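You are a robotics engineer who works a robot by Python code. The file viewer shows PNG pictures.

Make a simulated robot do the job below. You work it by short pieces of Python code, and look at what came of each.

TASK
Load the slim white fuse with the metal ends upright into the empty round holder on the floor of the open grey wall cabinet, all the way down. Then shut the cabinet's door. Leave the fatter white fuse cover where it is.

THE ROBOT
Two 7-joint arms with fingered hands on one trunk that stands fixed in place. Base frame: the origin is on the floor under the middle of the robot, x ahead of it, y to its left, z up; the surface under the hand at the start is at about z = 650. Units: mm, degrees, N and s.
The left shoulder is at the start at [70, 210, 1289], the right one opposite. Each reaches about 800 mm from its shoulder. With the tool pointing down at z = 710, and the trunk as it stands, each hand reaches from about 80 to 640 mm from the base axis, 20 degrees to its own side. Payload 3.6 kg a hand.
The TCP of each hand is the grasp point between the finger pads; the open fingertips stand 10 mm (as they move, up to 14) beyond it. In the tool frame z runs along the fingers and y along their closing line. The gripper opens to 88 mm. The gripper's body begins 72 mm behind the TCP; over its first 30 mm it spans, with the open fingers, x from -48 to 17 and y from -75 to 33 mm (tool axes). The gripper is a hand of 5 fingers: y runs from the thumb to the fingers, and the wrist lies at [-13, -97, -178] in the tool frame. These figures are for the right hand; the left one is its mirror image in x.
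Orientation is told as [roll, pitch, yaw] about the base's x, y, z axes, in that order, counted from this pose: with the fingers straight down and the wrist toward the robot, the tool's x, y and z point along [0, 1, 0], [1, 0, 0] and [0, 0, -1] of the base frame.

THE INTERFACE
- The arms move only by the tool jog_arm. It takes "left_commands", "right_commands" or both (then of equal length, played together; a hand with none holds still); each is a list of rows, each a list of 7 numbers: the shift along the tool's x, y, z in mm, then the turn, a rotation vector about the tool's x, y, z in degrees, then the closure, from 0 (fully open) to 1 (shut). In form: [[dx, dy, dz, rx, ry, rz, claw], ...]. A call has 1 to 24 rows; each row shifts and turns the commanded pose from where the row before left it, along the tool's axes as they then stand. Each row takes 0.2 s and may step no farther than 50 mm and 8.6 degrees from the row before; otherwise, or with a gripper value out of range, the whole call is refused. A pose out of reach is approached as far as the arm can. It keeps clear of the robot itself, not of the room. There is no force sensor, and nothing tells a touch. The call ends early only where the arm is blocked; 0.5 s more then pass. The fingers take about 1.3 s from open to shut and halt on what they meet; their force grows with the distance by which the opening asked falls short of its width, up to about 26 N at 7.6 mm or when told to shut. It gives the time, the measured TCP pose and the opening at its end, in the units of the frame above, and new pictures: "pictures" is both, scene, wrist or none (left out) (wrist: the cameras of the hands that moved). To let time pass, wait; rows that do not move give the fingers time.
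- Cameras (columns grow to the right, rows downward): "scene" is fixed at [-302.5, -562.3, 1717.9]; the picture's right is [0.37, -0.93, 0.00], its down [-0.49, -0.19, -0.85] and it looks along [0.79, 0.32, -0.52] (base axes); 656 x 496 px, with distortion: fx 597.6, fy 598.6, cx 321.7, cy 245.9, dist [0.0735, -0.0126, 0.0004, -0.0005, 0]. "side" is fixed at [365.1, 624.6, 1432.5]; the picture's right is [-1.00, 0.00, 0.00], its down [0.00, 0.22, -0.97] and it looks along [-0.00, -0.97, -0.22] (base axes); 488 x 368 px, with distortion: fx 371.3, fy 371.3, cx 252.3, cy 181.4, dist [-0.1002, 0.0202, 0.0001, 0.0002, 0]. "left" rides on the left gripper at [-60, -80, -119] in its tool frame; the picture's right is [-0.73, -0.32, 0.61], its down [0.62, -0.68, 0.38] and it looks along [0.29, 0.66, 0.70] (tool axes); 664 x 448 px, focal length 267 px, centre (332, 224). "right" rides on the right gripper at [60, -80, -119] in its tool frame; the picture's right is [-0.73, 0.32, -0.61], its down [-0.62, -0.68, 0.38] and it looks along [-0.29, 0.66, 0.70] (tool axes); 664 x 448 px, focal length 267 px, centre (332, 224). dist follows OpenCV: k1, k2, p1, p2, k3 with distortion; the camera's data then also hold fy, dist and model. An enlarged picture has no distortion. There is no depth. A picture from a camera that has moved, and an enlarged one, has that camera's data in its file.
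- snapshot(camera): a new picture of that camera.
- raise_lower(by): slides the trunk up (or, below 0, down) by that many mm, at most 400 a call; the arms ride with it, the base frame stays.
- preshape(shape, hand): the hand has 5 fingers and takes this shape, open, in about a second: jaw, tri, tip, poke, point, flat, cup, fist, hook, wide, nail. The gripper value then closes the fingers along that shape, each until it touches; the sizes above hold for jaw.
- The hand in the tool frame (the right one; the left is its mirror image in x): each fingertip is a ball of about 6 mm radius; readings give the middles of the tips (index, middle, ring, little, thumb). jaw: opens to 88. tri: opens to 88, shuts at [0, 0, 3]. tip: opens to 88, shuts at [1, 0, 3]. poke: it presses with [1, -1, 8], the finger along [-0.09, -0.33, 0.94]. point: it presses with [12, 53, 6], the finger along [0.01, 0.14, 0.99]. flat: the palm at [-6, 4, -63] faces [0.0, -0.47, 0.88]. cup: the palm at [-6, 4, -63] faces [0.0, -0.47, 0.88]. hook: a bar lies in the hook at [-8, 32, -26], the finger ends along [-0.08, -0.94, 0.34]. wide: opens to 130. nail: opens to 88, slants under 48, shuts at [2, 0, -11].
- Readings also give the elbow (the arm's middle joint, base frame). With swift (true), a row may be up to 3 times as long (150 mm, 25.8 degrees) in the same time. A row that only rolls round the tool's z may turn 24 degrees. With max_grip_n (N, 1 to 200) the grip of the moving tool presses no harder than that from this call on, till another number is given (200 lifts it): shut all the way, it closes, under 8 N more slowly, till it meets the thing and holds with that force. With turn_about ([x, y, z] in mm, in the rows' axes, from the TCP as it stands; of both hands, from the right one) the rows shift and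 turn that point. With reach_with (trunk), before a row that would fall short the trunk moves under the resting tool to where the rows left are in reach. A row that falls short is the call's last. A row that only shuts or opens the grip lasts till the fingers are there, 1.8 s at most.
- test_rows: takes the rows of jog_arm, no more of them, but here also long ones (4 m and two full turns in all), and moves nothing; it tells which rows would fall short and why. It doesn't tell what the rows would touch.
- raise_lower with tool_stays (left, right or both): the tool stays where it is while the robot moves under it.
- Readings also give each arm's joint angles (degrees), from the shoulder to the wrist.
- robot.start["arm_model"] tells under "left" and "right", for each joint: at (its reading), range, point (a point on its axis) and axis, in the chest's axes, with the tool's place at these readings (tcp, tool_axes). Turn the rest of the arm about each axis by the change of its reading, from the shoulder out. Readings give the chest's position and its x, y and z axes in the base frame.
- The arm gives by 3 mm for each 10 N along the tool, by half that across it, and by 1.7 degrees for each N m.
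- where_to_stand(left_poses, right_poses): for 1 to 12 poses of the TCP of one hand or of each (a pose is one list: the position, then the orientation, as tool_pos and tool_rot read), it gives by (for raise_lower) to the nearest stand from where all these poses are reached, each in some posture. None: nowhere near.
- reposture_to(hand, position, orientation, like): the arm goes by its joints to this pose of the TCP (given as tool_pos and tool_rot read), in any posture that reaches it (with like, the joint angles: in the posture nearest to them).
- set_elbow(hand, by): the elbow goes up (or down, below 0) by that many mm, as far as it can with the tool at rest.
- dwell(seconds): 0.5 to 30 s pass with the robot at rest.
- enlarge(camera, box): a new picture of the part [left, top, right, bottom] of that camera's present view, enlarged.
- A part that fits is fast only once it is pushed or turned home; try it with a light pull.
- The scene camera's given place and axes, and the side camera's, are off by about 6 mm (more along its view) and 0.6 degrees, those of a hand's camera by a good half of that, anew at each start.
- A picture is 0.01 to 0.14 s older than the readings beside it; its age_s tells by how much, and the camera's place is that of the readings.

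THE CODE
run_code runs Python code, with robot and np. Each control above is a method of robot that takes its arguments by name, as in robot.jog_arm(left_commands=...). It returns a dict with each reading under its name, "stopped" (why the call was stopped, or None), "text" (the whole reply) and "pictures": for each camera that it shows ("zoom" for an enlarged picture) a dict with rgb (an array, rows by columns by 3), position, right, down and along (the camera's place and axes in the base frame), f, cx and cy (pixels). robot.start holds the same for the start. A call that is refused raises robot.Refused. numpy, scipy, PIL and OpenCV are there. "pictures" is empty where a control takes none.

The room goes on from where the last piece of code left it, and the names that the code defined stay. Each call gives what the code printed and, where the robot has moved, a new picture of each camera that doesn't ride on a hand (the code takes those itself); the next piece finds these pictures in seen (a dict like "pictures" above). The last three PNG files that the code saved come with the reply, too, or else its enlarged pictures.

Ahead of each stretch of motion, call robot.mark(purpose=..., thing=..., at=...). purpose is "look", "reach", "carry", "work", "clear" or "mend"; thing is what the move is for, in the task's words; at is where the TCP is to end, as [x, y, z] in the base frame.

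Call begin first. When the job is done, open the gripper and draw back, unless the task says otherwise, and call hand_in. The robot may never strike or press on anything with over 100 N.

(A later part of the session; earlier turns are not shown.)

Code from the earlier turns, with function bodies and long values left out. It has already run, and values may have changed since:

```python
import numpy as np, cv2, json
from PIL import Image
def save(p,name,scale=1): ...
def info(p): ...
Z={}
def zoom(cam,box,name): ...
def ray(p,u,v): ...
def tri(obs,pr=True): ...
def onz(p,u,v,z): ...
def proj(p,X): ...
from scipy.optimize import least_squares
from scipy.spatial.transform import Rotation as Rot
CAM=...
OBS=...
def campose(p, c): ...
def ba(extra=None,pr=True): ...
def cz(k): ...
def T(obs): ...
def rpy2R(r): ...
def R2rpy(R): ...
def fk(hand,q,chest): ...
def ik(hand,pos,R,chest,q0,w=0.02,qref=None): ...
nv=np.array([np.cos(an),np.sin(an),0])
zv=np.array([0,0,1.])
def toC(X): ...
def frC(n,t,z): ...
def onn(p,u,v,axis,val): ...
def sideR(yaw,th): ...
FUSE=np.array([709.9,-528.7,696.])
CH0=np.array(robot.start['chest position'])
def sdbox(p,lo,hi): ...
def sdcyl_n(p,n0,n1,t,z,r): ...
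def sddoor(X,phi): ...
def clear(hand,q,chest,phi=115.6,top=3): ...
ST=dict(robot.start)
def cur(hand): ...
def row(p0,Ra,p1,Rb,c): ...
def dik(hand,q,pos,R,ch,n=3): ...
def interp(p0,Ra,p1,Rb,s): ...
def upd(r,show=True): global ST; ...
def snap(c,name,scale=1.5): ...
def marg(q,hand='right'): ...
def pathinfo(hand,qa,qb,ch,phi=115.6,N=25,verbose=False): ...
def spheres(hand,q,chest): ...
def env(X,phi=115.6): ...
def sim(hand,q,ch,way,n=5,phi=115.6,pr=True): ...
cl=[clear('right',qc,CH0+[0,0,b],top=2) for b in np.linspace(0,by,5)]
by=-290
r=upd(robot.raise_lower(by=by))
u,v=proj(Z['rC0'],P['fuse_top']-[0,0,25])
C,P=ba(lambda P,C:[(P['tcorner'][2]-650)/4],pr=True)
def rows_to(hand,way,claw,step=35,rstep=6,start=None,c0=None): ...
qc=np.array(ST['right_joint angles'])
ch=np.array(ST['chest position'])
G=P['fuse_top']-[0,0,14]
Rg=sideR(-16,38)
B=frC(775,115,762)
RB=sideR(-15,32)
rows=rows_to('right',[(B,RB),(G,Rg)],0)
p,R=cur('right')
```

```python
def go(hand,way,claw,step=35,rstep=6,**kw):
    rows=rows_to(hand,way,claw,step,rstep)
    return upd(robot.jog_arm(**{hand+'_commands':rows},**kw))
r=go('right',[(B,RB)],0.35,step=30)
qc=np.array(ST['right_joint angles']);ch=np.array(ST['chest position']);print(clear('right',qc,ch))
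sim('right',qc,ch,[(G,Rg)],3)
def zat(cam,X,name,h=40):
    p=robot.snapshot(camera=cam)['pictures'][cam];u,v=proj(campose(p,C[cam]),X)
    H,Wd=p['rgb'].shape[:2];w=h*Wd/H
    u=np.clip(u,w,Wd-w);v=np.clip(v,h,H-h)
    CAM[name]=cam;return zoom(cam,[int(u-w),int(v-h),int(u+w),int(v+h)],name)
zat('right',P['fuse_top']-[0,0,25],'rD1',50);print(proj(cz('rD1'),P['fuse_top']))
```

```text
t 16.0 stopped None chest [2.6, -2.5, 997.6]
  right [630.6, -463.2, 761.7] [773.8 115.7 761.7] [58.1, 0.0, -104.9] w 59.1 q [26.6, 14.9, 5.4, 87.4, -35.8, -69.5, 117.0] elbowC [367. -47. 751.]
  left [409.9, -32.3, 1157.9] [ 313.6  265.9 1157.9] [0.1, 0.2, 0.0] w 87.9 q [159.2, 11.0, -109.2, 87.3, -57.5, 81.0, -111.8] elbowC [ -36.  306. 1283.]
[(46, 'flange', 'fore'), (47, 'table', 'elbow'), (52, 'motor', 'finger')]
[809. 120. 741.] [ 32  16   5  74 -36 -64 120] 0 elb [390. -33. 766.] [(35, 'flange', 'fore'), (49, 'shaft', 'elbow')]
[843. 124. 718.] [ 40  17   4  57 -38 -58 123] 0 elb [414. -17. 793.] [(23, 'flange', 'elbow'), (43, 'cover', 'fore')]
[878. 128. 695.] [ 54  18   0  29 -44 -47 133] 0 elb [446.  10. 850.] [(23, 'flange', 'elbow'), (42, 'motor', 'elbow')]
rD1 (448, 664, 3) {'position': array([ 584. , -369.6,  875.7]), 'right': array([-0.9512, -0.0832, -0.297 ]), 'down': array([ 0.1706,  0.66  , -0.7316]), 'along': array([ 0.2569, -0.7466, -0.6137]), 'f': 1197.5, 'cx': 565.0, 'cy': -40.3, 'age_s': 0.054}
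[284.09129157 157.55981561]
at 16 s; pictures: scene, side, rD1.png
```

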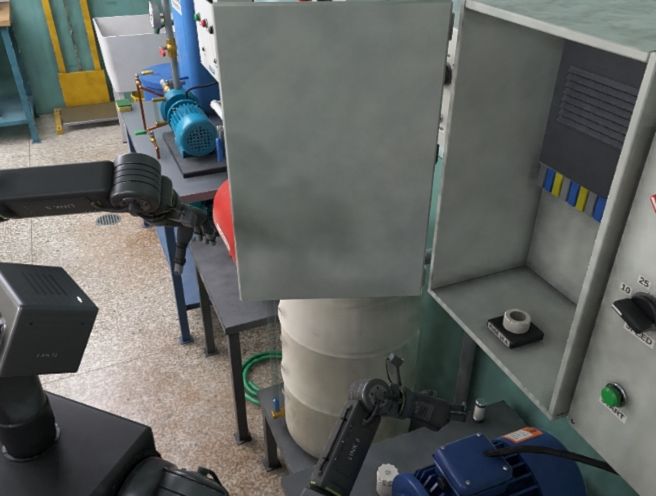

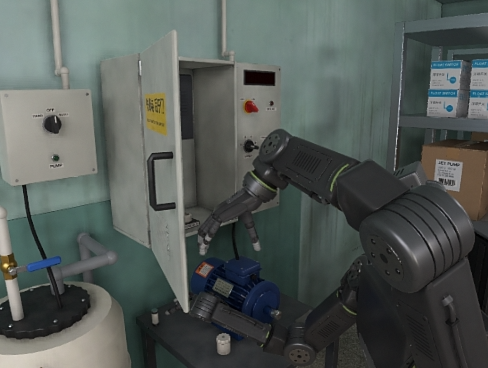

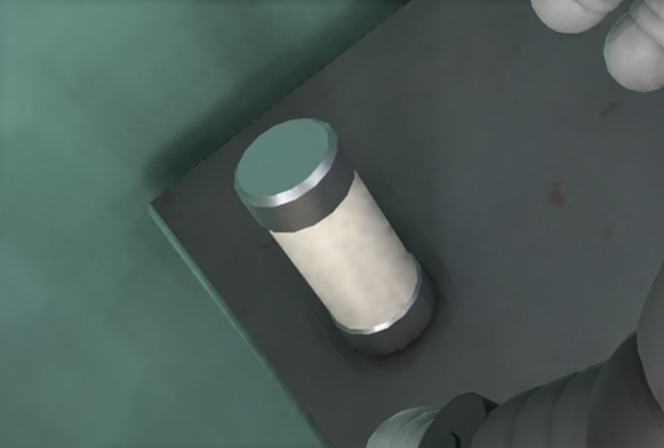

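```python
OBS['fuse_top']+=[('rD1',284,157)]
OBS['tcorner']+=[('rD1',150,205)]
C,P=ba(lambda P,C:[(P['tcorner'][2]-650)/4],pr=False);print(C['right'].round(2),P['holder'].round(1),P['fuse_top'].round(1),P['tcorner'].round(1))
F=P['fuse_top'].copy()
def circ(c,r,ax=zv,n=48):
    a=np.cross(ax,[1,0,0]);a/=np.linalg.norm(a);b=np.cross(ax,a)
    return [c+r*(a*np.cos(t)+b*np.sin(t)) for t in np.linspace(0,2*np.pi,n)]
def overlay(k,curves,name,scale=1.5):
    p=cz(k);im=cv2.resize(np.ascontiguousarray(Z[k]['rgb']).astype(np.uint8),None,fx=scale,fy=scale,interpolation=cv2.INTER_CUBIC)
    for pts,col in curves:
        for X in pts:
            u,v=proj(p,X)*scale;cv2.circle(im,(int(round(u)),int(round(v))),1,col,-1)
    Image.fromarray(im).save(name)
overlay('rD1',[(circ(F-[0,0,1],11),(255,0,0)),(circ(F-[0,0,10],11),(255,255,0)),(circ(F-[0,0,59],11),(0,255,255))],'ov.png')
G=F-[0,0,16]-3*Rg[:,2];print(G)
r=go('right',[(G-38*Rg[:,2],Rg),(G,Rg)],[0.35,0.42],step=[28,13])
print(np.array(ST['right_tool_pos'])-G,ST['right_fingertips'])
print(clear('right',np.array(ST['right_joint angles']),np.array(ST['chest position'])))
zat('right',F-[0,0,20],'rE1',70);zat('side',F-[0,0,10],'sE1',25)
```

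```text
[-3.43 -1.07  1.25  0.05  0.5  -0.04] [ 594.4 -565.2 1048.5] [ 713.2 -527.2  708.7] [ 798.7 -572.4  648.3]
[ 710.91511204 -526.50489302  694.5489971 ]
t 18.0 stopped None chest [3.1, -2.7, 997.6]
  right [712.9, -528.8, 693.9] [878.5 127.1 693.9] [52.1, 0.0, -106.0] w 51.6 q [53.4, 18.4, 1.3, 30.0, -44.2, -47.3, 132.5] elbowC [446.   7. 848.]
  left [410.2, -32.4, 1157.7] [ 313.9  266.1 1157.7] [0.1, 0.2, 0.0] w 87.9 q [159.3, 11.0, -109.2, 87.4, -57.5, 81.0, -111.8] elbowC [ -37.  303. 1282.]
[ 1.98488796 -2.29510698 -0.6489971 ] [[7.2, 32.6, 4.3], [-7.7, 29.8, 2.3], [-21.1, -5.7, -46.2], [-31.1, -6.6, -52.1], [-0.2, -31.1, 3.3]]
[(22, 'flange', 'elbow'), (29, 'table', 'finger'), (41, 'motor', 'elbow')]
rE1 (448, 664, 3) {'position': array([ 679.9, -435.3,  813.2]), 'right': array([-0.9782, -0.0574, -0.1997]), 'down': array([ 0.1089,  0.6769, -0.728 ]), 'along': array([ 0.177 , -0.7338, -0.6558]), 'f': 853.3, 'cx': 335.2, 'cy': 42.0, 'age_s': 0.046}
sE1 (372, 488, 3) {'position': array([ 365.1,  624.6, 1432.5]), 'right': array([-1.    ,  0.0031,  0.    ]), 'down': array([ 7.000e-04,  2.231e-01, -9.748e-01]), 'along': array([-0.003 , -0.9748, -0.2231]), 'f': 2582.8, 'cx': 944.4, 'cy': -743.1, 'age_s': 0.062}
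at 18 s; pictures: scene, side, ov.png, rE1.png, sE1.png
```

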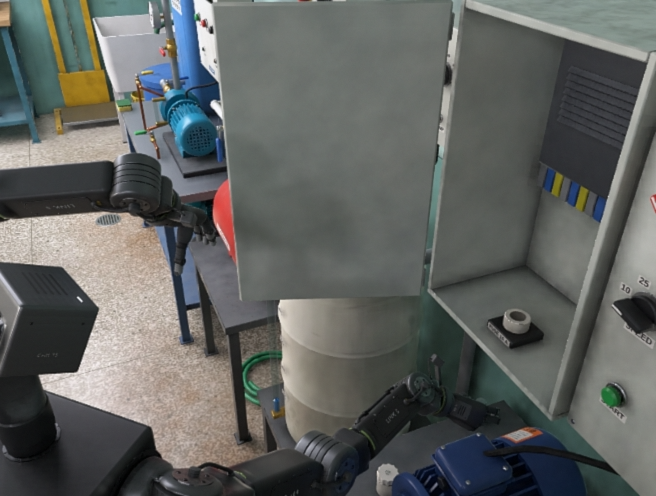

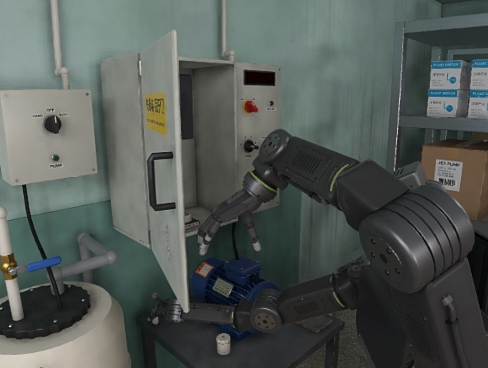

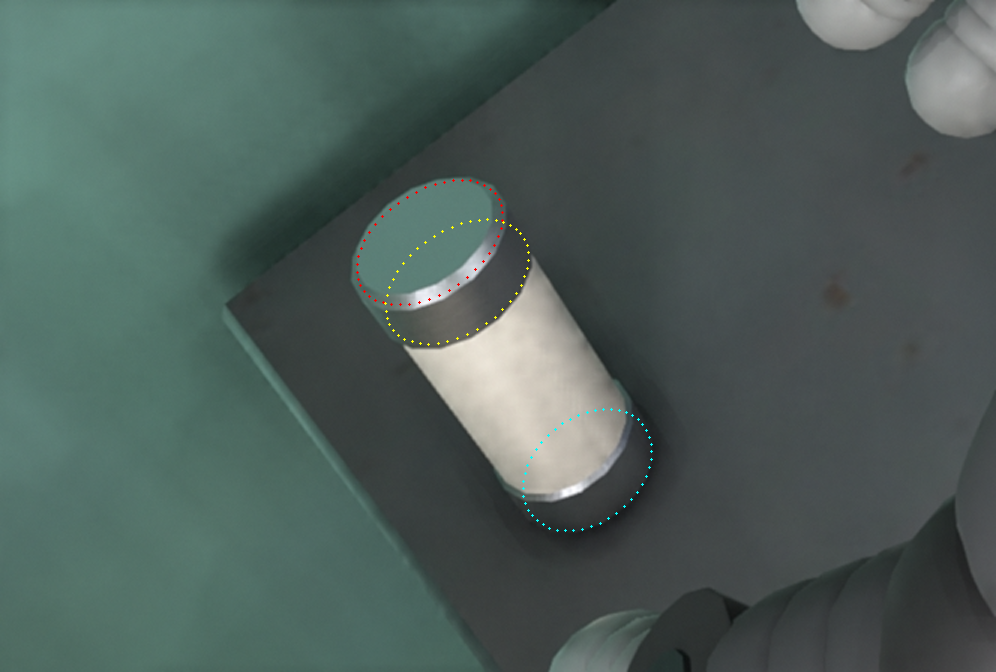

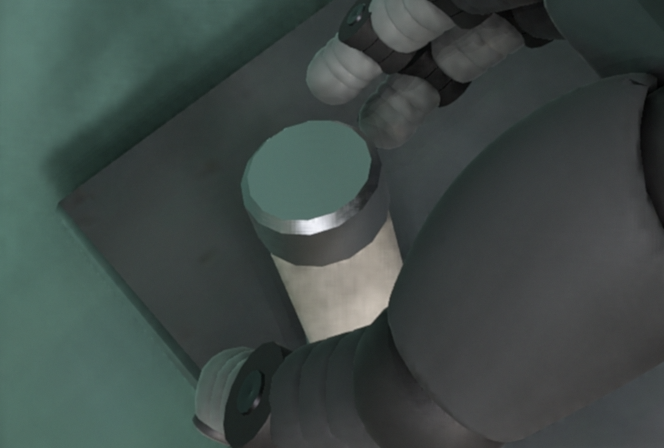

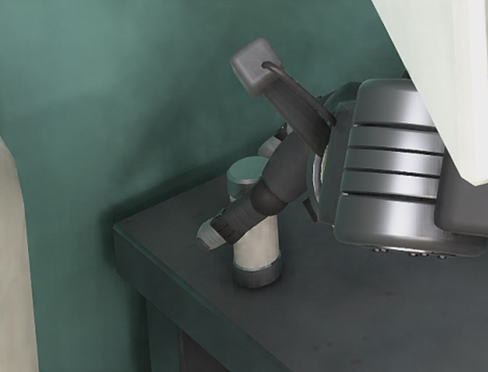

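```python
print(proj(cz('rE1'),F),proj(cz('sE1'),F))
OBS['fuse_top']+=[('rE1',309,170),('sE1',250,168)]
OBS['tcorner']+=[('rE1',59,205)]
C,P=ba(lambda P,C:[(P['tcorner'][2]-650)/4],pr=False);print(C['right'].round(2),P['holder'].round(1),P['fuse_top'].round(1),P['tcorner'].round(1))
F=P['fuse_top'].copy()
print(proj(cz('rE1'),F),proj(cz('sE1'),F))
p,R=cur('right')
print('axis pt in tool',R.T@(F-[0,0,16]-p), 'from this view only',R.T@(onz(cz('rE1'),309,170,F[2])-[0,0,16]-p))
tips=[p+R@np.array(f) for f in ST['right_fingertips']]
cv=[(circ(F-[0,0,1.2],11.5),(255,0,0))]
for k in('rE1','sE1'):
    c=cv+[(circ(t,6,ax=(t-cz(k)['position'])/np.linalg.norm(t-cz(k)['position']),n=24),(0,255,0)) for t in (tips[0],tips[1],tips[4])]
    overlay(k,c,'ov_'+k+'.png')
```

```text
[309.5444138  155.60415202] [250.52081669 168.3625168 ]
[-1.97 -4.61  1.79 -0.32  0.4  -0.18] [ 593.2 -565.7 1049.6] [ 711.9 -527.7  709.1] [ 797.3 -572.6  648.6]
[309.25458772 166.86379865] [250.18236582 168.30278861]
axis pt in tool [-1.38977445 -0.74977306 -0.53736997] from this view only [-1.50526471 -1.37419954 -0.68572374]
at 18 s; pictures: ov_rE1.png, ov_sE1.png
```

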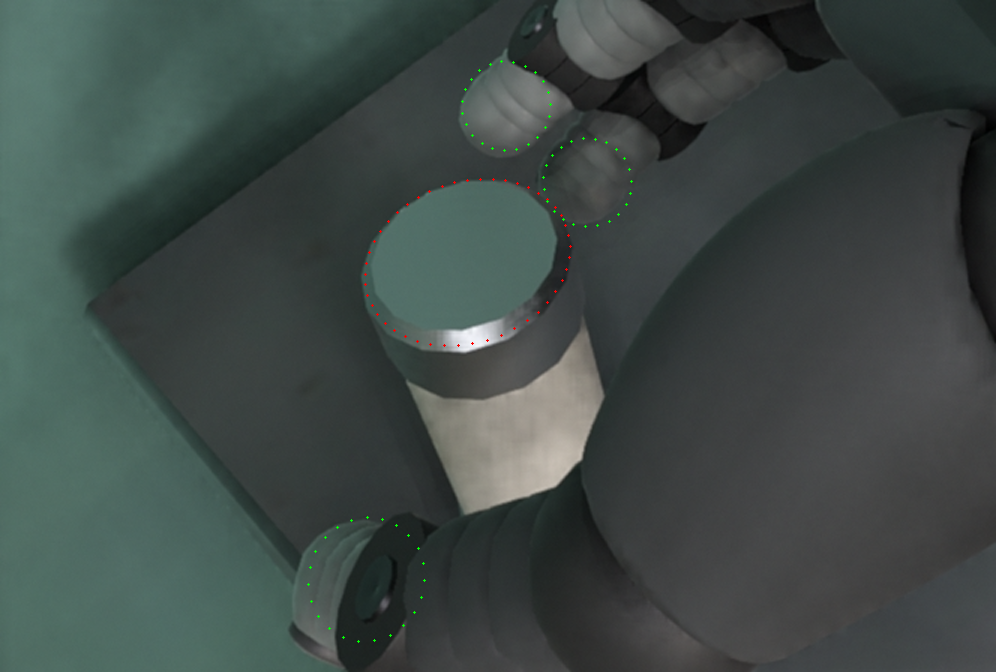

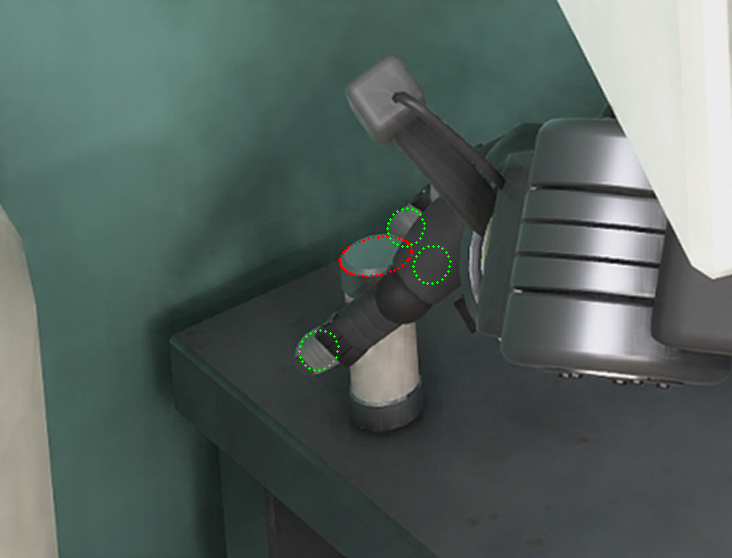

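```python
r=upd(robot.jog_arm(right_commands=[[-1.4,-0.9,-3.7,0,0,0,0.55],[0,0,0,0,0,0,0.55],[0,0,0,0,0,0,1.0]],max_grip_n=7))
print(ST['right_fingertips'])
zat('right',F-[0,0,20],'rF1',70);zat('side',F-[0,0,20],'sF1',25)
for k in('rF1','sF1'):
    overlay(k,[(circ(F-[0,0,1.2],11.5),(255,0,0)),(circ(F-[0,0,58],11.5),(0,255,255))],'ov_'+k+'.png')
```

```text
t 20.5 stopped None chest [3.1, 0.4, 999.4]
  right [709.4, -527.0, 693.1] [874.7 125.9 693.1] [51.9, 0.0, -106.0] w 18.0 q [51.5, 18.3, 2.0, 33.7, -43.1, -48.7, 130.8] elbowC [442.   6. 840.]
  left [410.3, -32.4, 1157.6] [ 314.   266.1 1157.6] [0.1, 0.2, 0.0] w 87.9 q [159.3, 11.0, -109.2, 87.3, -57.5, 81.0, -111.8] elbowC [ -37.  303. 1282.]
[[7.4, 12.7, 3.4], [-7.1, 12.7, 3.1], [-21.1, -6.1, -48.8], [-30.0, -7.2, -53.4], [-0.2, -16.7, 1.5]]
rF1 (448, 664, 3) {'position': array([ 677. , -434. ,  814.4]), 'right': array([-0.9784, -0.0565, -0.1987]), 'down': array([ 0.1082,  0.6791, -0.726 ]), 'along': array([ 0.1759, -0.7319, -0.6584]), 'f': 853.3, 'cx': 351.2, 'cy': 35.7, 'age_s': 0.054}
sF1 (372, 488, 3) {'position': array([ 365.1,  624.6, 1432.5]), 'right': array([-1.    ,  0.0031,  0.    ]), 'down': array([ 7.000e-04,  2.231e-01, -9.748e-01]), 'along': array([-0.003 , -0.9748, -0.2231]), 'f': 2578.5, 'cx': 943.6, 'cy': -756.2, 'age_s': 0.103}
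at 20 s; pictures: scene, side, sF1.png, ov_rF1.png, ov_sF1.png
```

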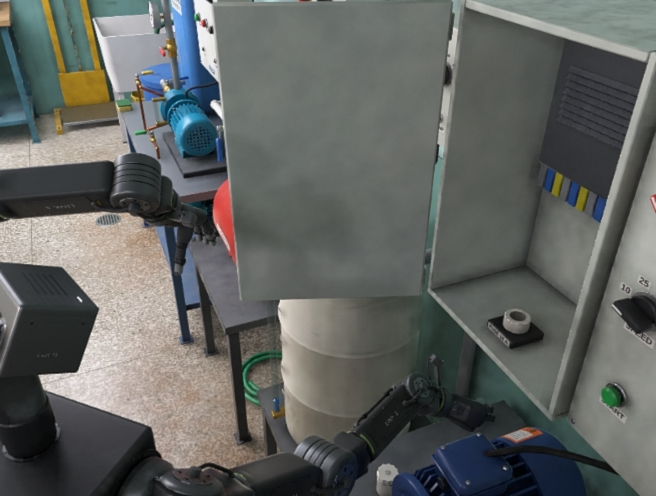

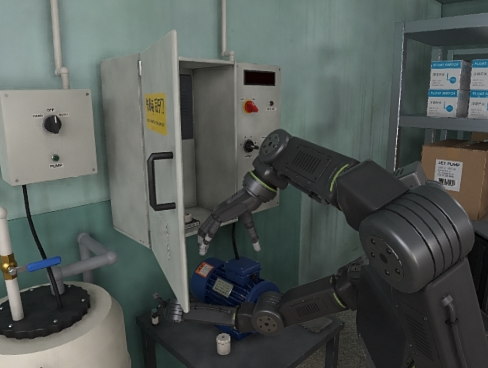

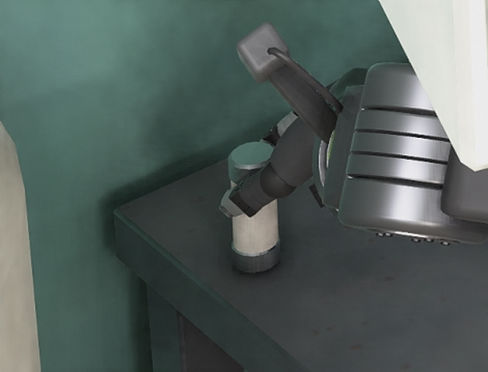

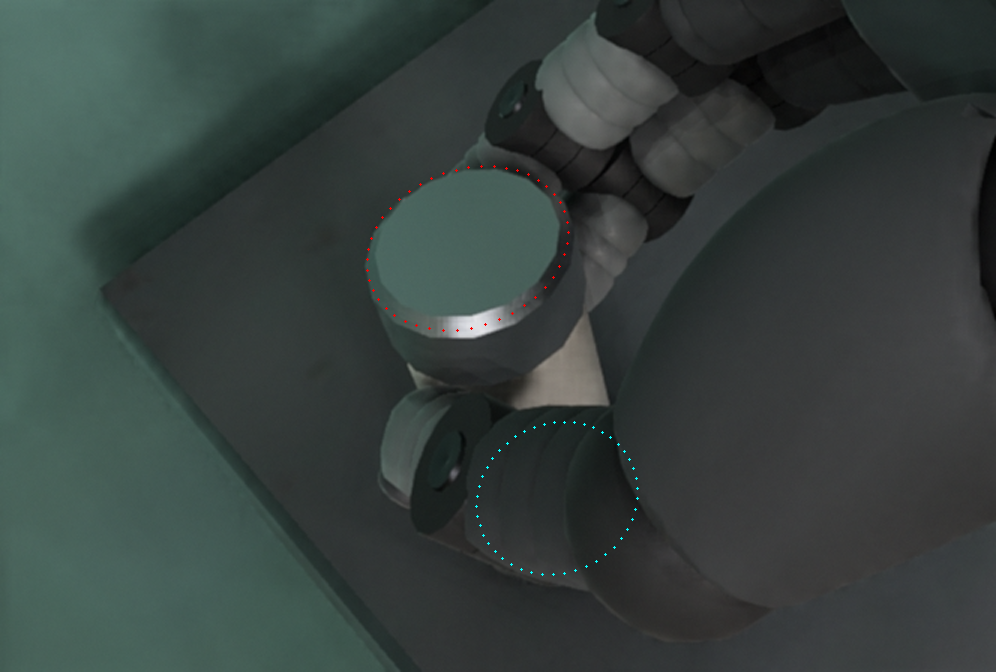

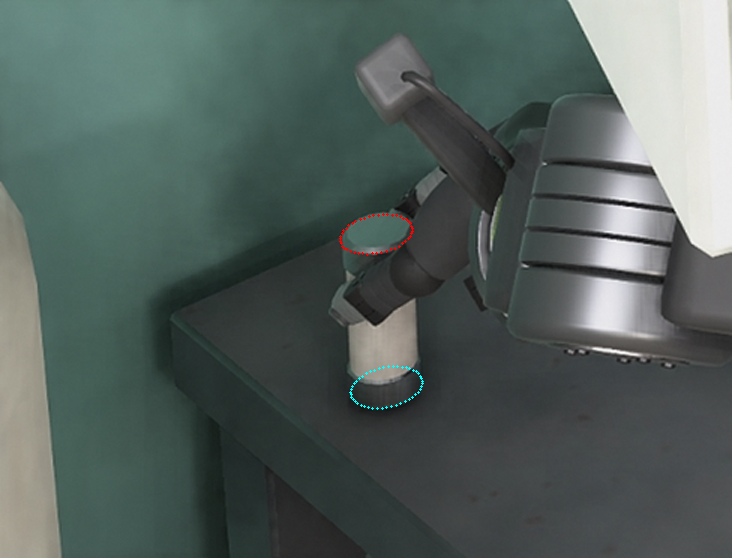

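```python
p,R=cur('right');pG,RG=p.copy(),R.copy()
Ftool=R.T@(F-p);axtool=R.T@zv;print('fuse top in tool',Ftool,axtool)
qc=np.array(ST['right_joint angles']);ch=np.array(ST['chest position'])
W1=p+[0,0,14]-8*nv;W2=frC(780,116,752);W3_=frC(690,104,762)
way=[(W1,R),(W2,sideR(-14,36)),(W3_,sideR(-6,31))]
q=sim('right',qc,ch,way,3)
print([clear('right',q,ch+[0,0,b],top=2) for b in np.linspace(0,390,7)])
H=P['holder'];ch2=ch+[0,0,390]
q=sim('right',q,ch2,[(H+[0,0,65],sideR(-6,38)),(H+[0,0,20],sideR(-6,38))],3)
print(robot.test_rows(right_commands=rows_to('right',way,1.0))['text'])
```

```text
fuse top in tool [14.2109726   0.01576725 -7.86070581] [ 0.78693502  0.         -0.61703588]
[871. 127. 702.] [ 50  18   3  36 -42 -50 129] 0 elb [438.   5. 837.] [(22, 'flange', 'elbow'), (43, 'motor', 'elbow')]
[869. 126. 705.] [ 49  18   3  39 -41 -51 128] 0 elb [436.   3. 832.] [(22, 'flange', 'elbow'), (43, 'motor', 'elbow')]
[867. 126. 707.] [ 48  18   3  41 -41 -52 126] 0 elb [433.   1. 828.] [(22, 'flange', 'elbow'), (44, 'motor', 'elbow')]
[838. 123. 722.] [ 39  17   6  60 -37 -59 120] 0 elb [410. -15. 793.] [(27, 'flange', 'elbow'), (48, 'cover', 'fore')]
[809. 119. 737.] [ 33  16   6  73 -35 -65 116] 0 elb [390. -27. 770.] [(37, 'flange', 'fore'), (54, 'cover', 'fore')]
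[780. 116. 752.] [ 28  15   7  84 -34 -70 113] 0 elb [372. -37. 754.] [(46, 'flange', 'fore'), (52, 'motor', 'finger')]
[750. 112. 755.] [ 22  14   7  94 -32 -71 111] 0 elb [350. -54. 736.] [(41, 'table', 'elbow'), (48, 'motor', 'finger')]
[720. 108. 759.] [ 16  13   8 103 -31 -71 110] 0 elb [328. -72. 722.] [(36, 'table', 'elbow'), (44, 'motor', 'finger')]
[690. 104. 762.] [ 10  13   8 111 -29 -71 109] 0 elb [306. -90. 712.] [(36, 'table', 'elbow'), (38, 'cover', 'finger')]
[[(36, 'table', 'elbow'), (38, 'cover', 'finger')], [(60, 'motor', 'hand'), (72, 'flange', 'hand')], [(79, 'tbox', 'hand'), (83, 'door', 'cam')], [(38, 'floor', 'finger'), (67, 'door', 'finger')], [(12, 'floor', 'finger'), (48, 'holder', 'finger')], [(53, 'door', 'finger'), (57, 'holder', 'finger')], [(53, 'door', 'finger'), (86, 'lwall', 'finger')]]
[ 733.   75. 1140.] [ 12  18  12 103 -23 -67 107] 0 elb [ 332. -103. 1113.] [(66, 'door', 'finger'), (69, 'lwall', 'finger')]
[ 776.   46. 1127.] [ 15  23  14  94 -17 -62 104] 0 elb [ 358. -114. 1128.] [(59, 'holder', 'finger'), (83, 'lwall', 'finger')]
[ 820.   17. 1115.] [ 20  28  15  82 -13 -57 101] 0 elb [ 385. -120. 1147.] [(45, 'holder', 'finger'), (68, 'back', 'finger')]
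[ 820.   17. 1100.] [ 19  27  15  80 -14 -55 103] 0 elb [ 382. -120. 1144.] [(30, 'holder', 'finger'), (67, 'floor', 'finger')]
[ 820.   17. 1085.] [ 19  26  15  78 -15 -52 104] 0 elb [ 379. -118. 1142.] [(16, 'holder', 'finger'), (52, 'floor', 'finger')]
[ 820.   17. 1070.] [ 18  26  15  76 -16 -50 105] 0 elb [ 376. -117. 1140.] [(1, 'holder', 'finger'), (37, 'floor', 'finger')]
every row is in reach
right fingertips at the last pose, as now bent (base frame): [[568.0, -425.0, 769.0], [561.0, -425.0, 757.0], [511.0, -400.0, 771.0], [502.0, -398.0, 766.0], [567.0, -395.0, 763.0]]
at 20 s; pictures: scene, side
```

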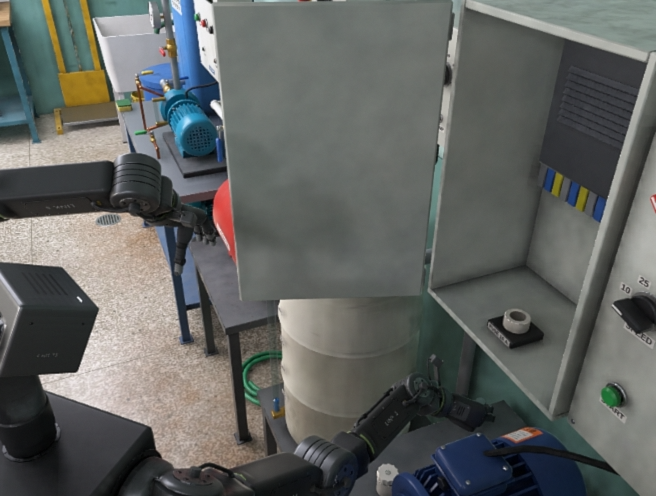

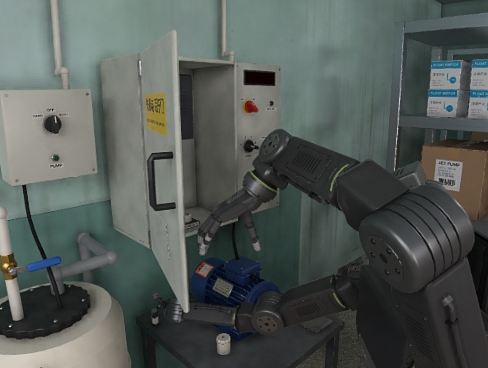

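```python
robot.mark(purpose='carry',thing='slim white fuse',at=[float(v) for v in H+[0,0,21]])
way=[(W1,R),(W2,sideR(-14,36)),(frC(686,103,764),sideR(-6,31))]
r=go('right',way,1.0,step=[8,26,28],max_grip_n=12)
print(ST['right_fingertips'])
def fuse_now():
    p,R=cur('right');return p+R@Ftool,R@axtool
def ovf(k,extra=[]):
    Ft,ax=fuse_now()
    overlay(k,[(circ(Ft-1.2*ax,11.5,ax),(255,0,0)),(circ(Ft-58*ax,11.5,ax),(0,255,255))]+extra,'ov_'+k+'.png')
Ft,ax=fuse_now()
zat('right',Ft-20*ax,'rG1',70);zat('scene',Ft-25*ax,'cG1',42);zat('side',Ft-25*ax,'sG1',31)
for k in('rG1','cG1','sG1'): ovf(k)
```

```text
t 23.3 stopped None chest [2.4, -0.1, 999.0]
  right [560.2, -407.5, 764.9] [684.6 105.6 764.9] [58.6, 0.2, -96.0] w 16.0 q [10.4, 11.5, 7.6, 112.4, -30.1, -72.0, 107.6] elbowC [302. -85. 712.]
  left [411.4, -32.3, 1157.9] [ 314.7  267.  1157.9] [0.1, 0.2, 0.0] w 87.9 q [159.1, 10.9, -109.3, 87.3, -57.5, 80.9, -111.8] elbowC [ -37.  305. 1283.]
[[7.1, 12.3, 3.6], [-7.1, 12.7, 3.1], [-22.3, -4.4, -54.7], [-31.1, -5.2, -58.9], [0.5, -16.3, 1.2]]
rG1 (448, 664, 3) {'position': array([ 497.2, -321.6,  878.7]), 'right': array([-0.9254, -0.2265, -0.3038]), 'down': array([ 0.0734,  0.6794, -0.73  ]), 'along': array([ 0.3718, -0.6979, -0.6121]), 'f': 855.4, 'cx': 362.4, 'cy': 28.8, 'age_s': 0.027}
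cG1 (502, 656, 3) {'position': array([-302.5, -562.3, 1717.9]), 'right': array([ 0.3697, -0.9292,  0.    ]), 'down': array([-0.4852, -0.193 , -0.8528]), 'along': array([ 0.7924,  0.3153, -0.5222]), 'f': 3556.4, 'cx': -208.6, 'cy': -756.7, 'age_s': 0.057}
sG1 (372, 488, 3) {'position': array([ 365.1,  624.6, 1432.5]), 'right': array([-1.    ,  0.0031,  0.    ]), 'down': array([ 7.000e-04,  2.231e-01, -9.748e-01]), 'along': array([-0.003 , -0.9748, -0.2231]), 'f': 2095.0, 'cx': 604.4, 'cy': -600.7, 'age_s': 0.076}
at 23 s; pictures: scene, side, ov_rG1.png, ov_cG1.png, ov_sG1.png
```

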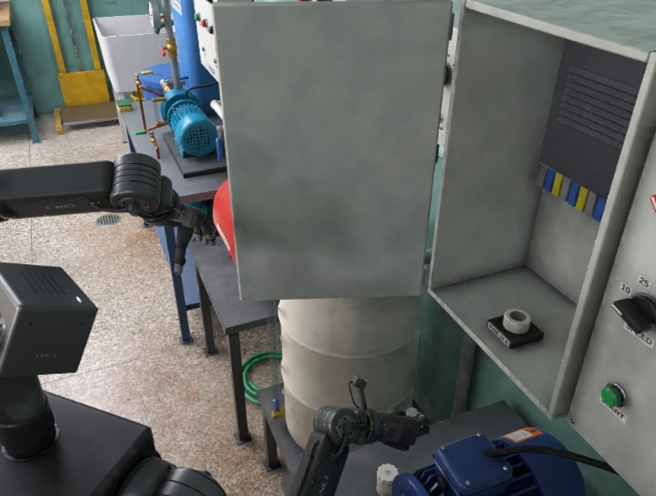

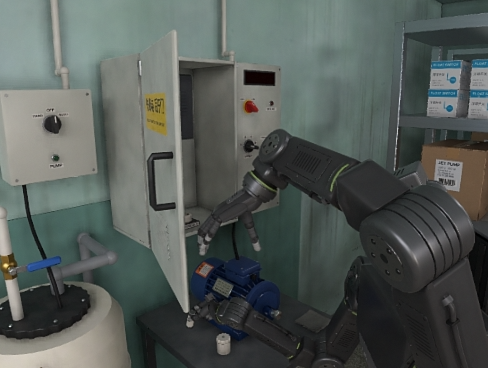

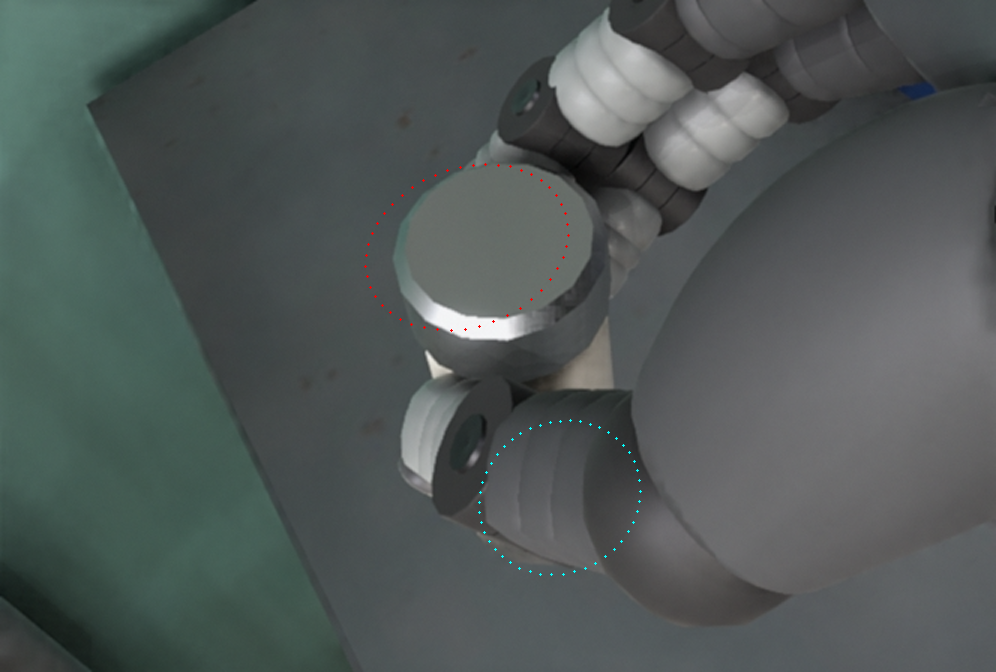

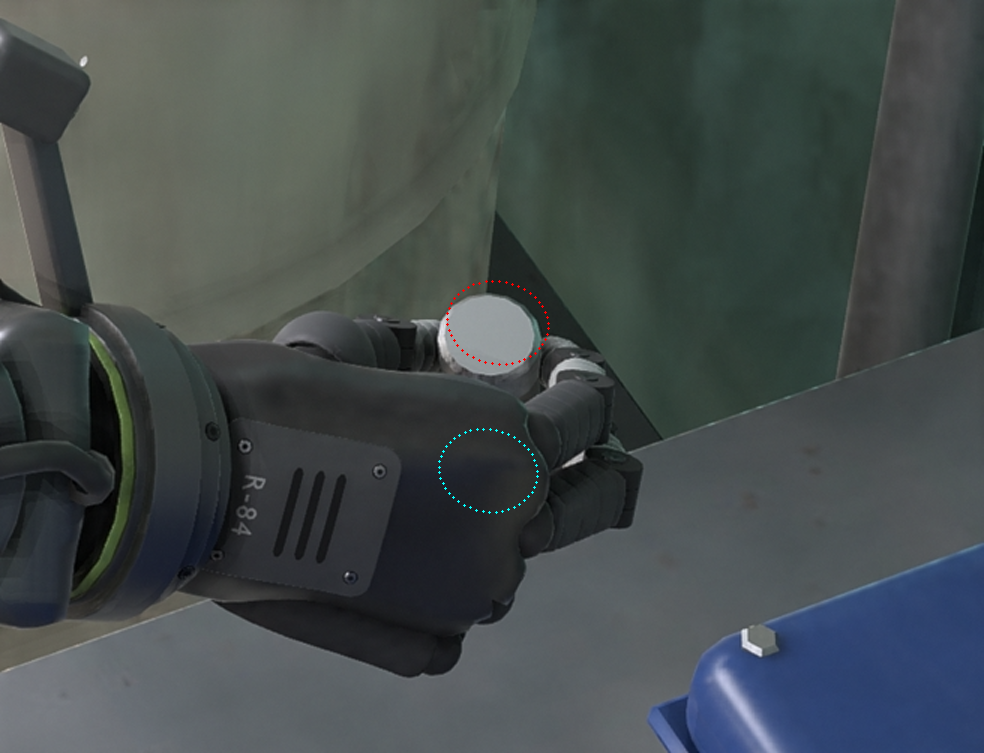

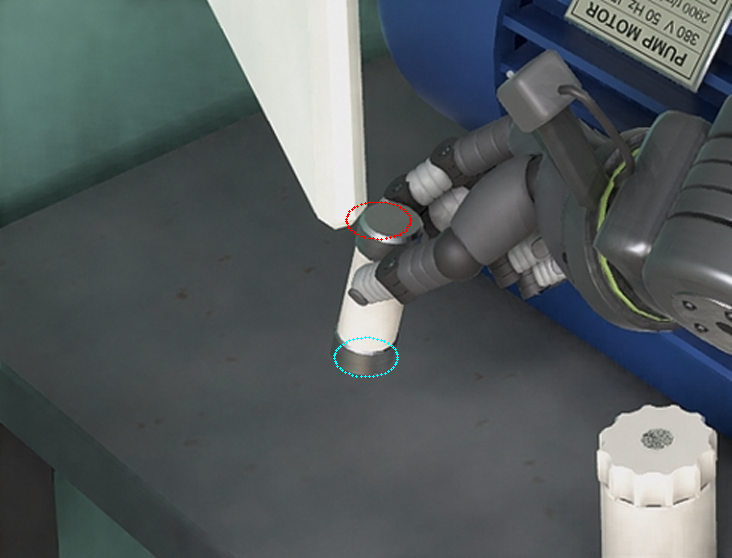

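```python
POSE={'G':cur('right')}
r=upd(robot.raise_lower(by=392))
print(ST['right_fingertips'])
POSE['H']=cur('right')
Ft,ax=fuse_now()
zat('right',Ft-20*ax,'rH1',70);zat('scene',Ft-25*ax,'cH1',42);zat('side',Ft-25*ax,'sH1',31)
for k in('rH1','cH1','sH1'): ovf(k)
```

```text
t 28.5 stopped None chest [2.7, -0.5, 1390.9]
  right [558.9, -408.7, 1156.2] [ 684.6  103.8 1156.2] [58.6, 0.2, -96.0] w 14.0 q [10.2, 12.2, 7.2, 112.5, -29.8, -72.3, 108.3] elbowC [ 303.  -89. 1102.]
  left [411.0, -32.3, 1549.6] [ 314.4  266.7 1549.6] [0.1, 0.2, 0.0] w 87.9 q [159.3, 11.0, -109.4, 87.5, -57.4, 80.8, -111.7] elbowC [ -39.  307. 1672.]
[[8.1, 12.0, 4.2], [-7.3, 13.4, 3.1], [-22.3, -4.4, -54.7], [-31.1, -5.2, -58.9], [0.2, -15.7, 2.4]]
rH1 (448, 664, 3) {'position': array([ 497.6, -321.2, 1269.8]), 'right': array([-0.9251, -0.2268, -0.3048]), 'down': array([ 0.0737,  0.6798, -0.7298]), 'along': array([ 0.3727, -0.6975, -0.612 ]), 'f': 853.3, 'cx': 351.2, 'cy': 35.7, 'age_s': 0.041}
cH1 (502, 656, 3) {'position': array([-302.5, -562.3, 1717.9]), 'right': array([ 0.3697, -0.9292,  0.    ]), 'down': array([-0.4852, -0.193 , -0.8528]), 'along': array([ 0.7924,  0.3153, -0.5222]), 'f': 3525.5, 'cx': -308.4, 'cy': 173.8, 'age_s': 0.104}
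sH1 (372, 488, 3) {'position': array([ 365.1,  624.6, 1432.5]), 'right': array([-1.    ,  0.0031,  0.    ]), 'down': array([ 7.000e-04,  2.231e-01, -9.748e-01]), 'along': array([-0.003 , -0.9748, -0.2231]), 'f': 2151.7, 'cx': 640.2, 'cy': 88.9, 'age_s': 0.057}
at 29 s; pictures: scene, side, ov_rH1.png, ov_cH1.png, ov_sH1.png
```

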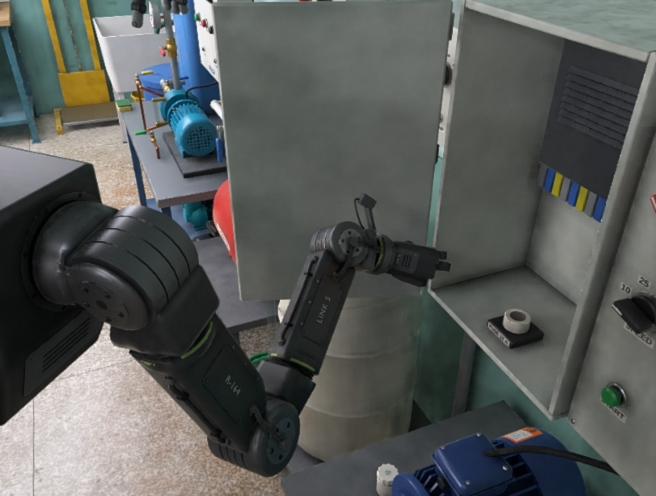

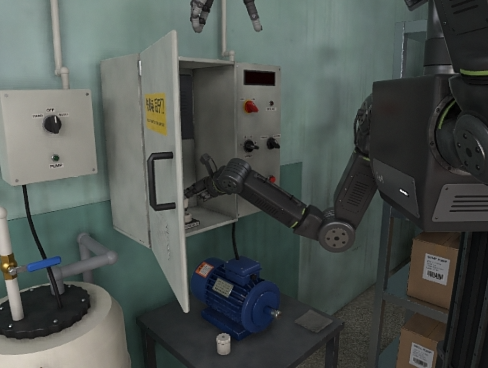

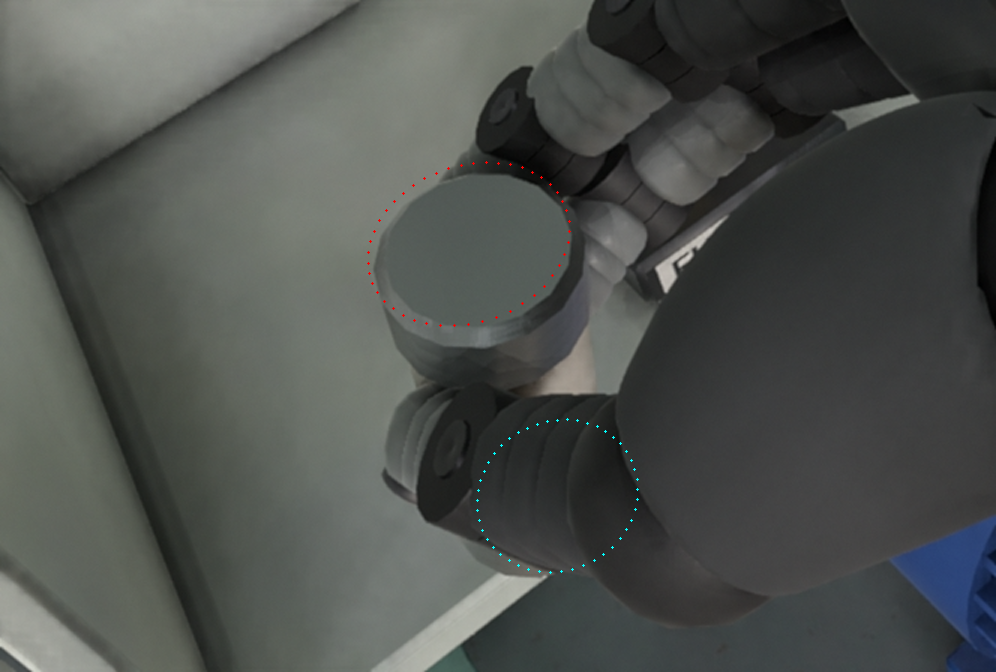

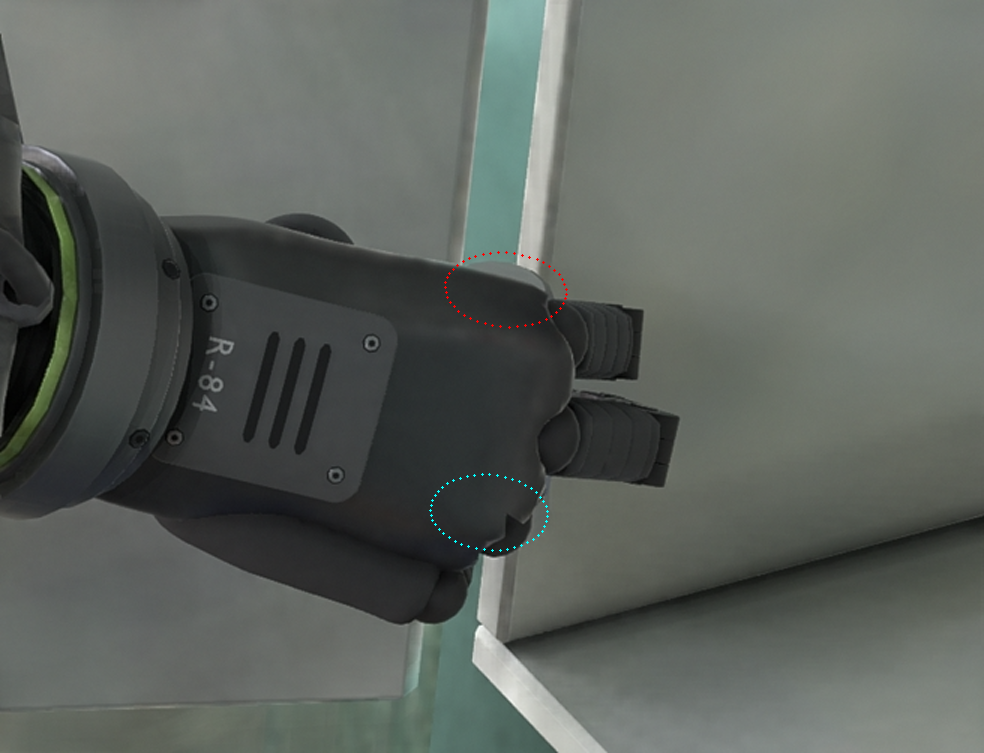

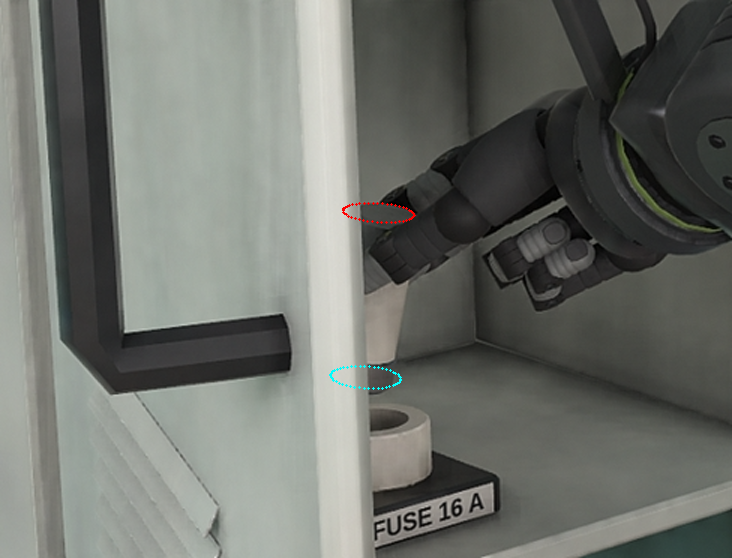

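```python
def enh(k,name=None,scale=1.5,g=0.6,grid=50):
    a=Z[k]['rgb'].astype(float);lo,hi=np.percentile(a,0.5),np.percentile(a,99.5)
    a=(np.clip((a-lo)/(hi-lo),0,1)**g*255).astype(np.uint8)
    im=cv2.resize(a,None,fx=scale,fy=scale,interpolation=cv2.INTER_CUBIC)
    Image.fromarray(im).save(name or k+'.png')
zat('right',Ft-22*ax,'rH2',48);zat('side',Ft-30*ax,'sH2',20)
enh('rH2');enh('sH2',scale=2)
```

```text
rH2 (448, 664, 3) {'position': array([ 497.6, -321.2, 1269.8]), 'right': array([-0.9251, -0.2268, -0.3048]), 'down': array([ 0.0737,  0.6798, -0.7298]), 'along': array([ 0.3727, -0.6975, -0.612 ]), 'f': 1247.4, 'cx': 355.3, 'cy': -60.7, 'age_s': 0.041}
sH2 (372, 488, 3) {'position': array([ 365.1,  624.6, 1432.5]), 'right': array([-1.    ,  0.0031,  0.    ]), 'down': array([ 7.000e-04,  2.231e-01, -9.748e-01]), 'along': array([-0.003 , -0.9748, -0.2231]), 'f': 3373.0, 'cx': 863.5, 'cy': 15.9, 'age_s': 0.057}
at 29 s; pictures: rH2.png, sH2.png
```

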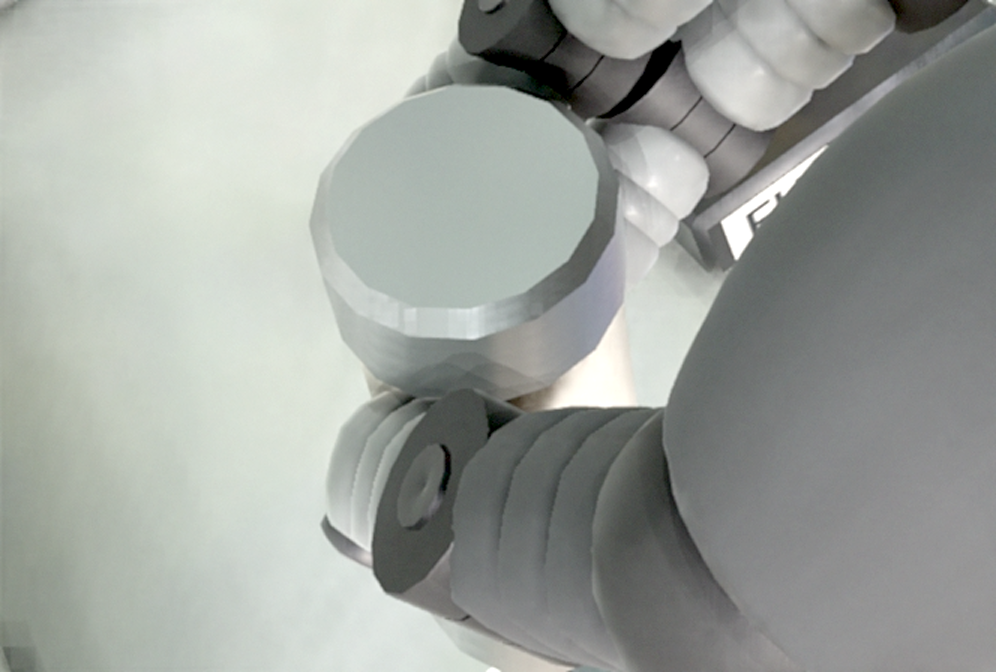

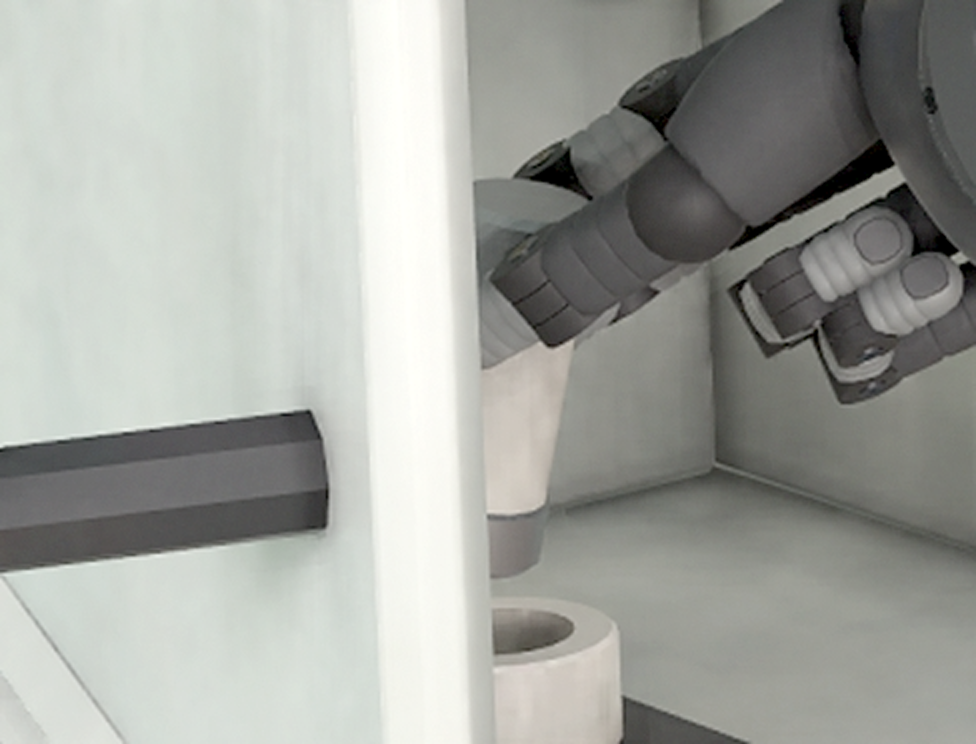

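```python
def d_circle(k,uv,c,ax,r):
    p=cz(k);pts=np.array([proj(p,X) for X in circ(c,r,ax,73)]);a=pts[:-1];b=pts[1:];out=[]
    sc=((c-p['position'])@p['along'])/p['f'];cc=pts.mean(0)
    for w in uv:
        t=np.clip(((w-a)*(b-a)).sum(1)/((b-a)**2).sum(1),0,1);n=a+t[:,None]*(b-a);d=np.linalg.norm(n-w,axis=1);i=d.argmin()
        out.append(d[i]*sc*np.sign((w-n[i])@(n[i]-cc)))
    return out
def d_sil(k,uv,c,ax,r):
    out=[]
    for w in uv:
        o,d=ray(cz(k),*w);n=np.cross(d,ax);n/=np.linalg.norm(n);out.append(abs((c-o)@n)-r)
    return out
def A_(l,s): return np.array(l,float)/s
# sizes from the standing fuse
std=[('rE1','face',A_([(372,275),(385,228),(440,185),(490,180),(535,200),(556,240),(545,280),(505,318),(462,330),(410,322),(380,300)],1.5)),
('rE1','cham',A_([(362,280),(372,318),(405,345),(450,352),(500,340),(545,305),(570,262)],1.5)),
('rE1','cap',A_([(408,381),(445,396),(485,399),(530,385),(570,350)],1.5)),
('rE1','body',A_([(412,392),(460,510),(587,325),(603,392)],1.5)),
('rD1','lcap',A_([(512,491),(545,500),(582,491),(615,460),(631,420)],1.5)),
('rD1','bot',A_([(530,516),(560,531),(600,528),(635,500),(654,462)],1.5)),
('rD1','body',A_([(408,352),(495,470),(537,262),(612,378)],1.5))]
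def fres(E,c,ax,D):
    r=[]
    for k,kind,uv in E:
        w=1 if CAM[k]=='right' else .5
        if kind=='face': x=d_circle(k,uv,c,ax,D[0])
        if kind=='cham': x=d_circle(k,uv,c-D[2]*ax,ax,D[1])
        if kind=='cap': x=d_circle(k,uv,c-D[3]*ax,ax,D[1])
        if kind=='lcap': x=d_circle(k,uv,c-D[5]*ax,ax,D[1])
        if kind=='bot': x=d_circle(k,uv,c-D[6]*ax,ax,D[1])
        if kind=='body': x=d_sil(k,uv,c,ax,D[4])
        if kind=='capsil': x=d_sil(k,uv,c,ax,D[1])
        r+=list(np.array(x)*w)
    return r
s=least_squares(lambda x:fres(std[:4],x[:3],zv,x[6:])+fres(std[4:],x[3:6],zv,x[6:])+list((x[:3]-F)*.3)+list((x[3:6]-F)*.3),np.r_[F,F,10,11.5,1.3,10.5,11,49,58.5])
D=s.x[6:];print(s.x.round(2),np.abs(s.fun).max())
EH=[('rH2','face',A_([(455,85),(510,87),(553,104),(585,137),(598,180),(594,222),(567,263),(523,294),(468,308),(413,307),(365,288),(335,251),(326,207),(336,163),(366,124),(405,98)],1.5)),
('rH2','cham',A_([(310,224),(320,270),(352,311),(405,334),(467,339),(530,321),(583,285),(613,236),(618,185)],1.5)),
('rH2','cap',A_([(342,340),(375,378),(550,386),(597,348),(622,302)],1.5)),
('rH2','body',A_([(626,320),(636,400),(365,372)],1.5)),
('rH1','bot',A_([(467,548),(480,563),(500,573),(535,577)],1.5)),
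('sH2','body',A_([(573,345),(546,505)],2)),('sH2','capsil',A_([(548,515),(541,556)],2)),('sH2','bot',A_([(495,577),(520,572)],2)),
('sH2','face',A_([(480,181),(520,179),(560,188)],2))]
def fitfuse(E,pose):
    global Ftool,axtool
    p,R=pose;e1=np.array([0,1.,0]);e2=np.cross(axtool,e1);a0=axtool.copy();f0=Ftool.copy()
    def unp(x):
        a=a0+x[3]*e1+x[4]*e2;return f0+x[:3],a/np.linalg.norm(a)
    def f(x):
        c,a=unp(x);return fres(E,p+R@c,R@a,D)
    s=least_squares(f,np.zeros(5),x_scale=[1,1,1,.02,.02]);Ftool,axtool=unp(s.x)
    print('top',Ftool.round(2),'ax',axtool.round(3),'theta',np.degrees(np.arctan2(-axtool[2],axtool[0])).round(1),'side',np.degrees(np.arcsin(axtool[1])).round(1),'bottom',(Ftool-60*axtool).round(1),'rms',np.std(s.fun).round(2),np.abs(s.fun).max().round(2))
fitfuse(EH[:5],POSE['H']);fitfuse(EH,POSE['H'])
ovf('rH1');ovf('sH2')
```

```text
[ 711.89 -527.1   709.66  711.89 -528.34  709.13   10.31   11.56    1.73
   11.05   11.08   49.02   58.84] 0.44699837110507934
top [ 13.38  -2.4  -10.64] ax [ 0.722 -0.014 -0.692] theta 43.8 side -0.8 bottom [-29.9  -1.5  30.9] rms 0.11 0.4
top [12.69 -1.6  -9.3 ] ax [ 0.732 -0.007 -0.681] theta 42.9 side -0.4 bottom [-31.3  -1.2  31.6] rms 0.21 0.5
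at 29 s; pictures: ov_rH1.png, ov_sH2.png
```

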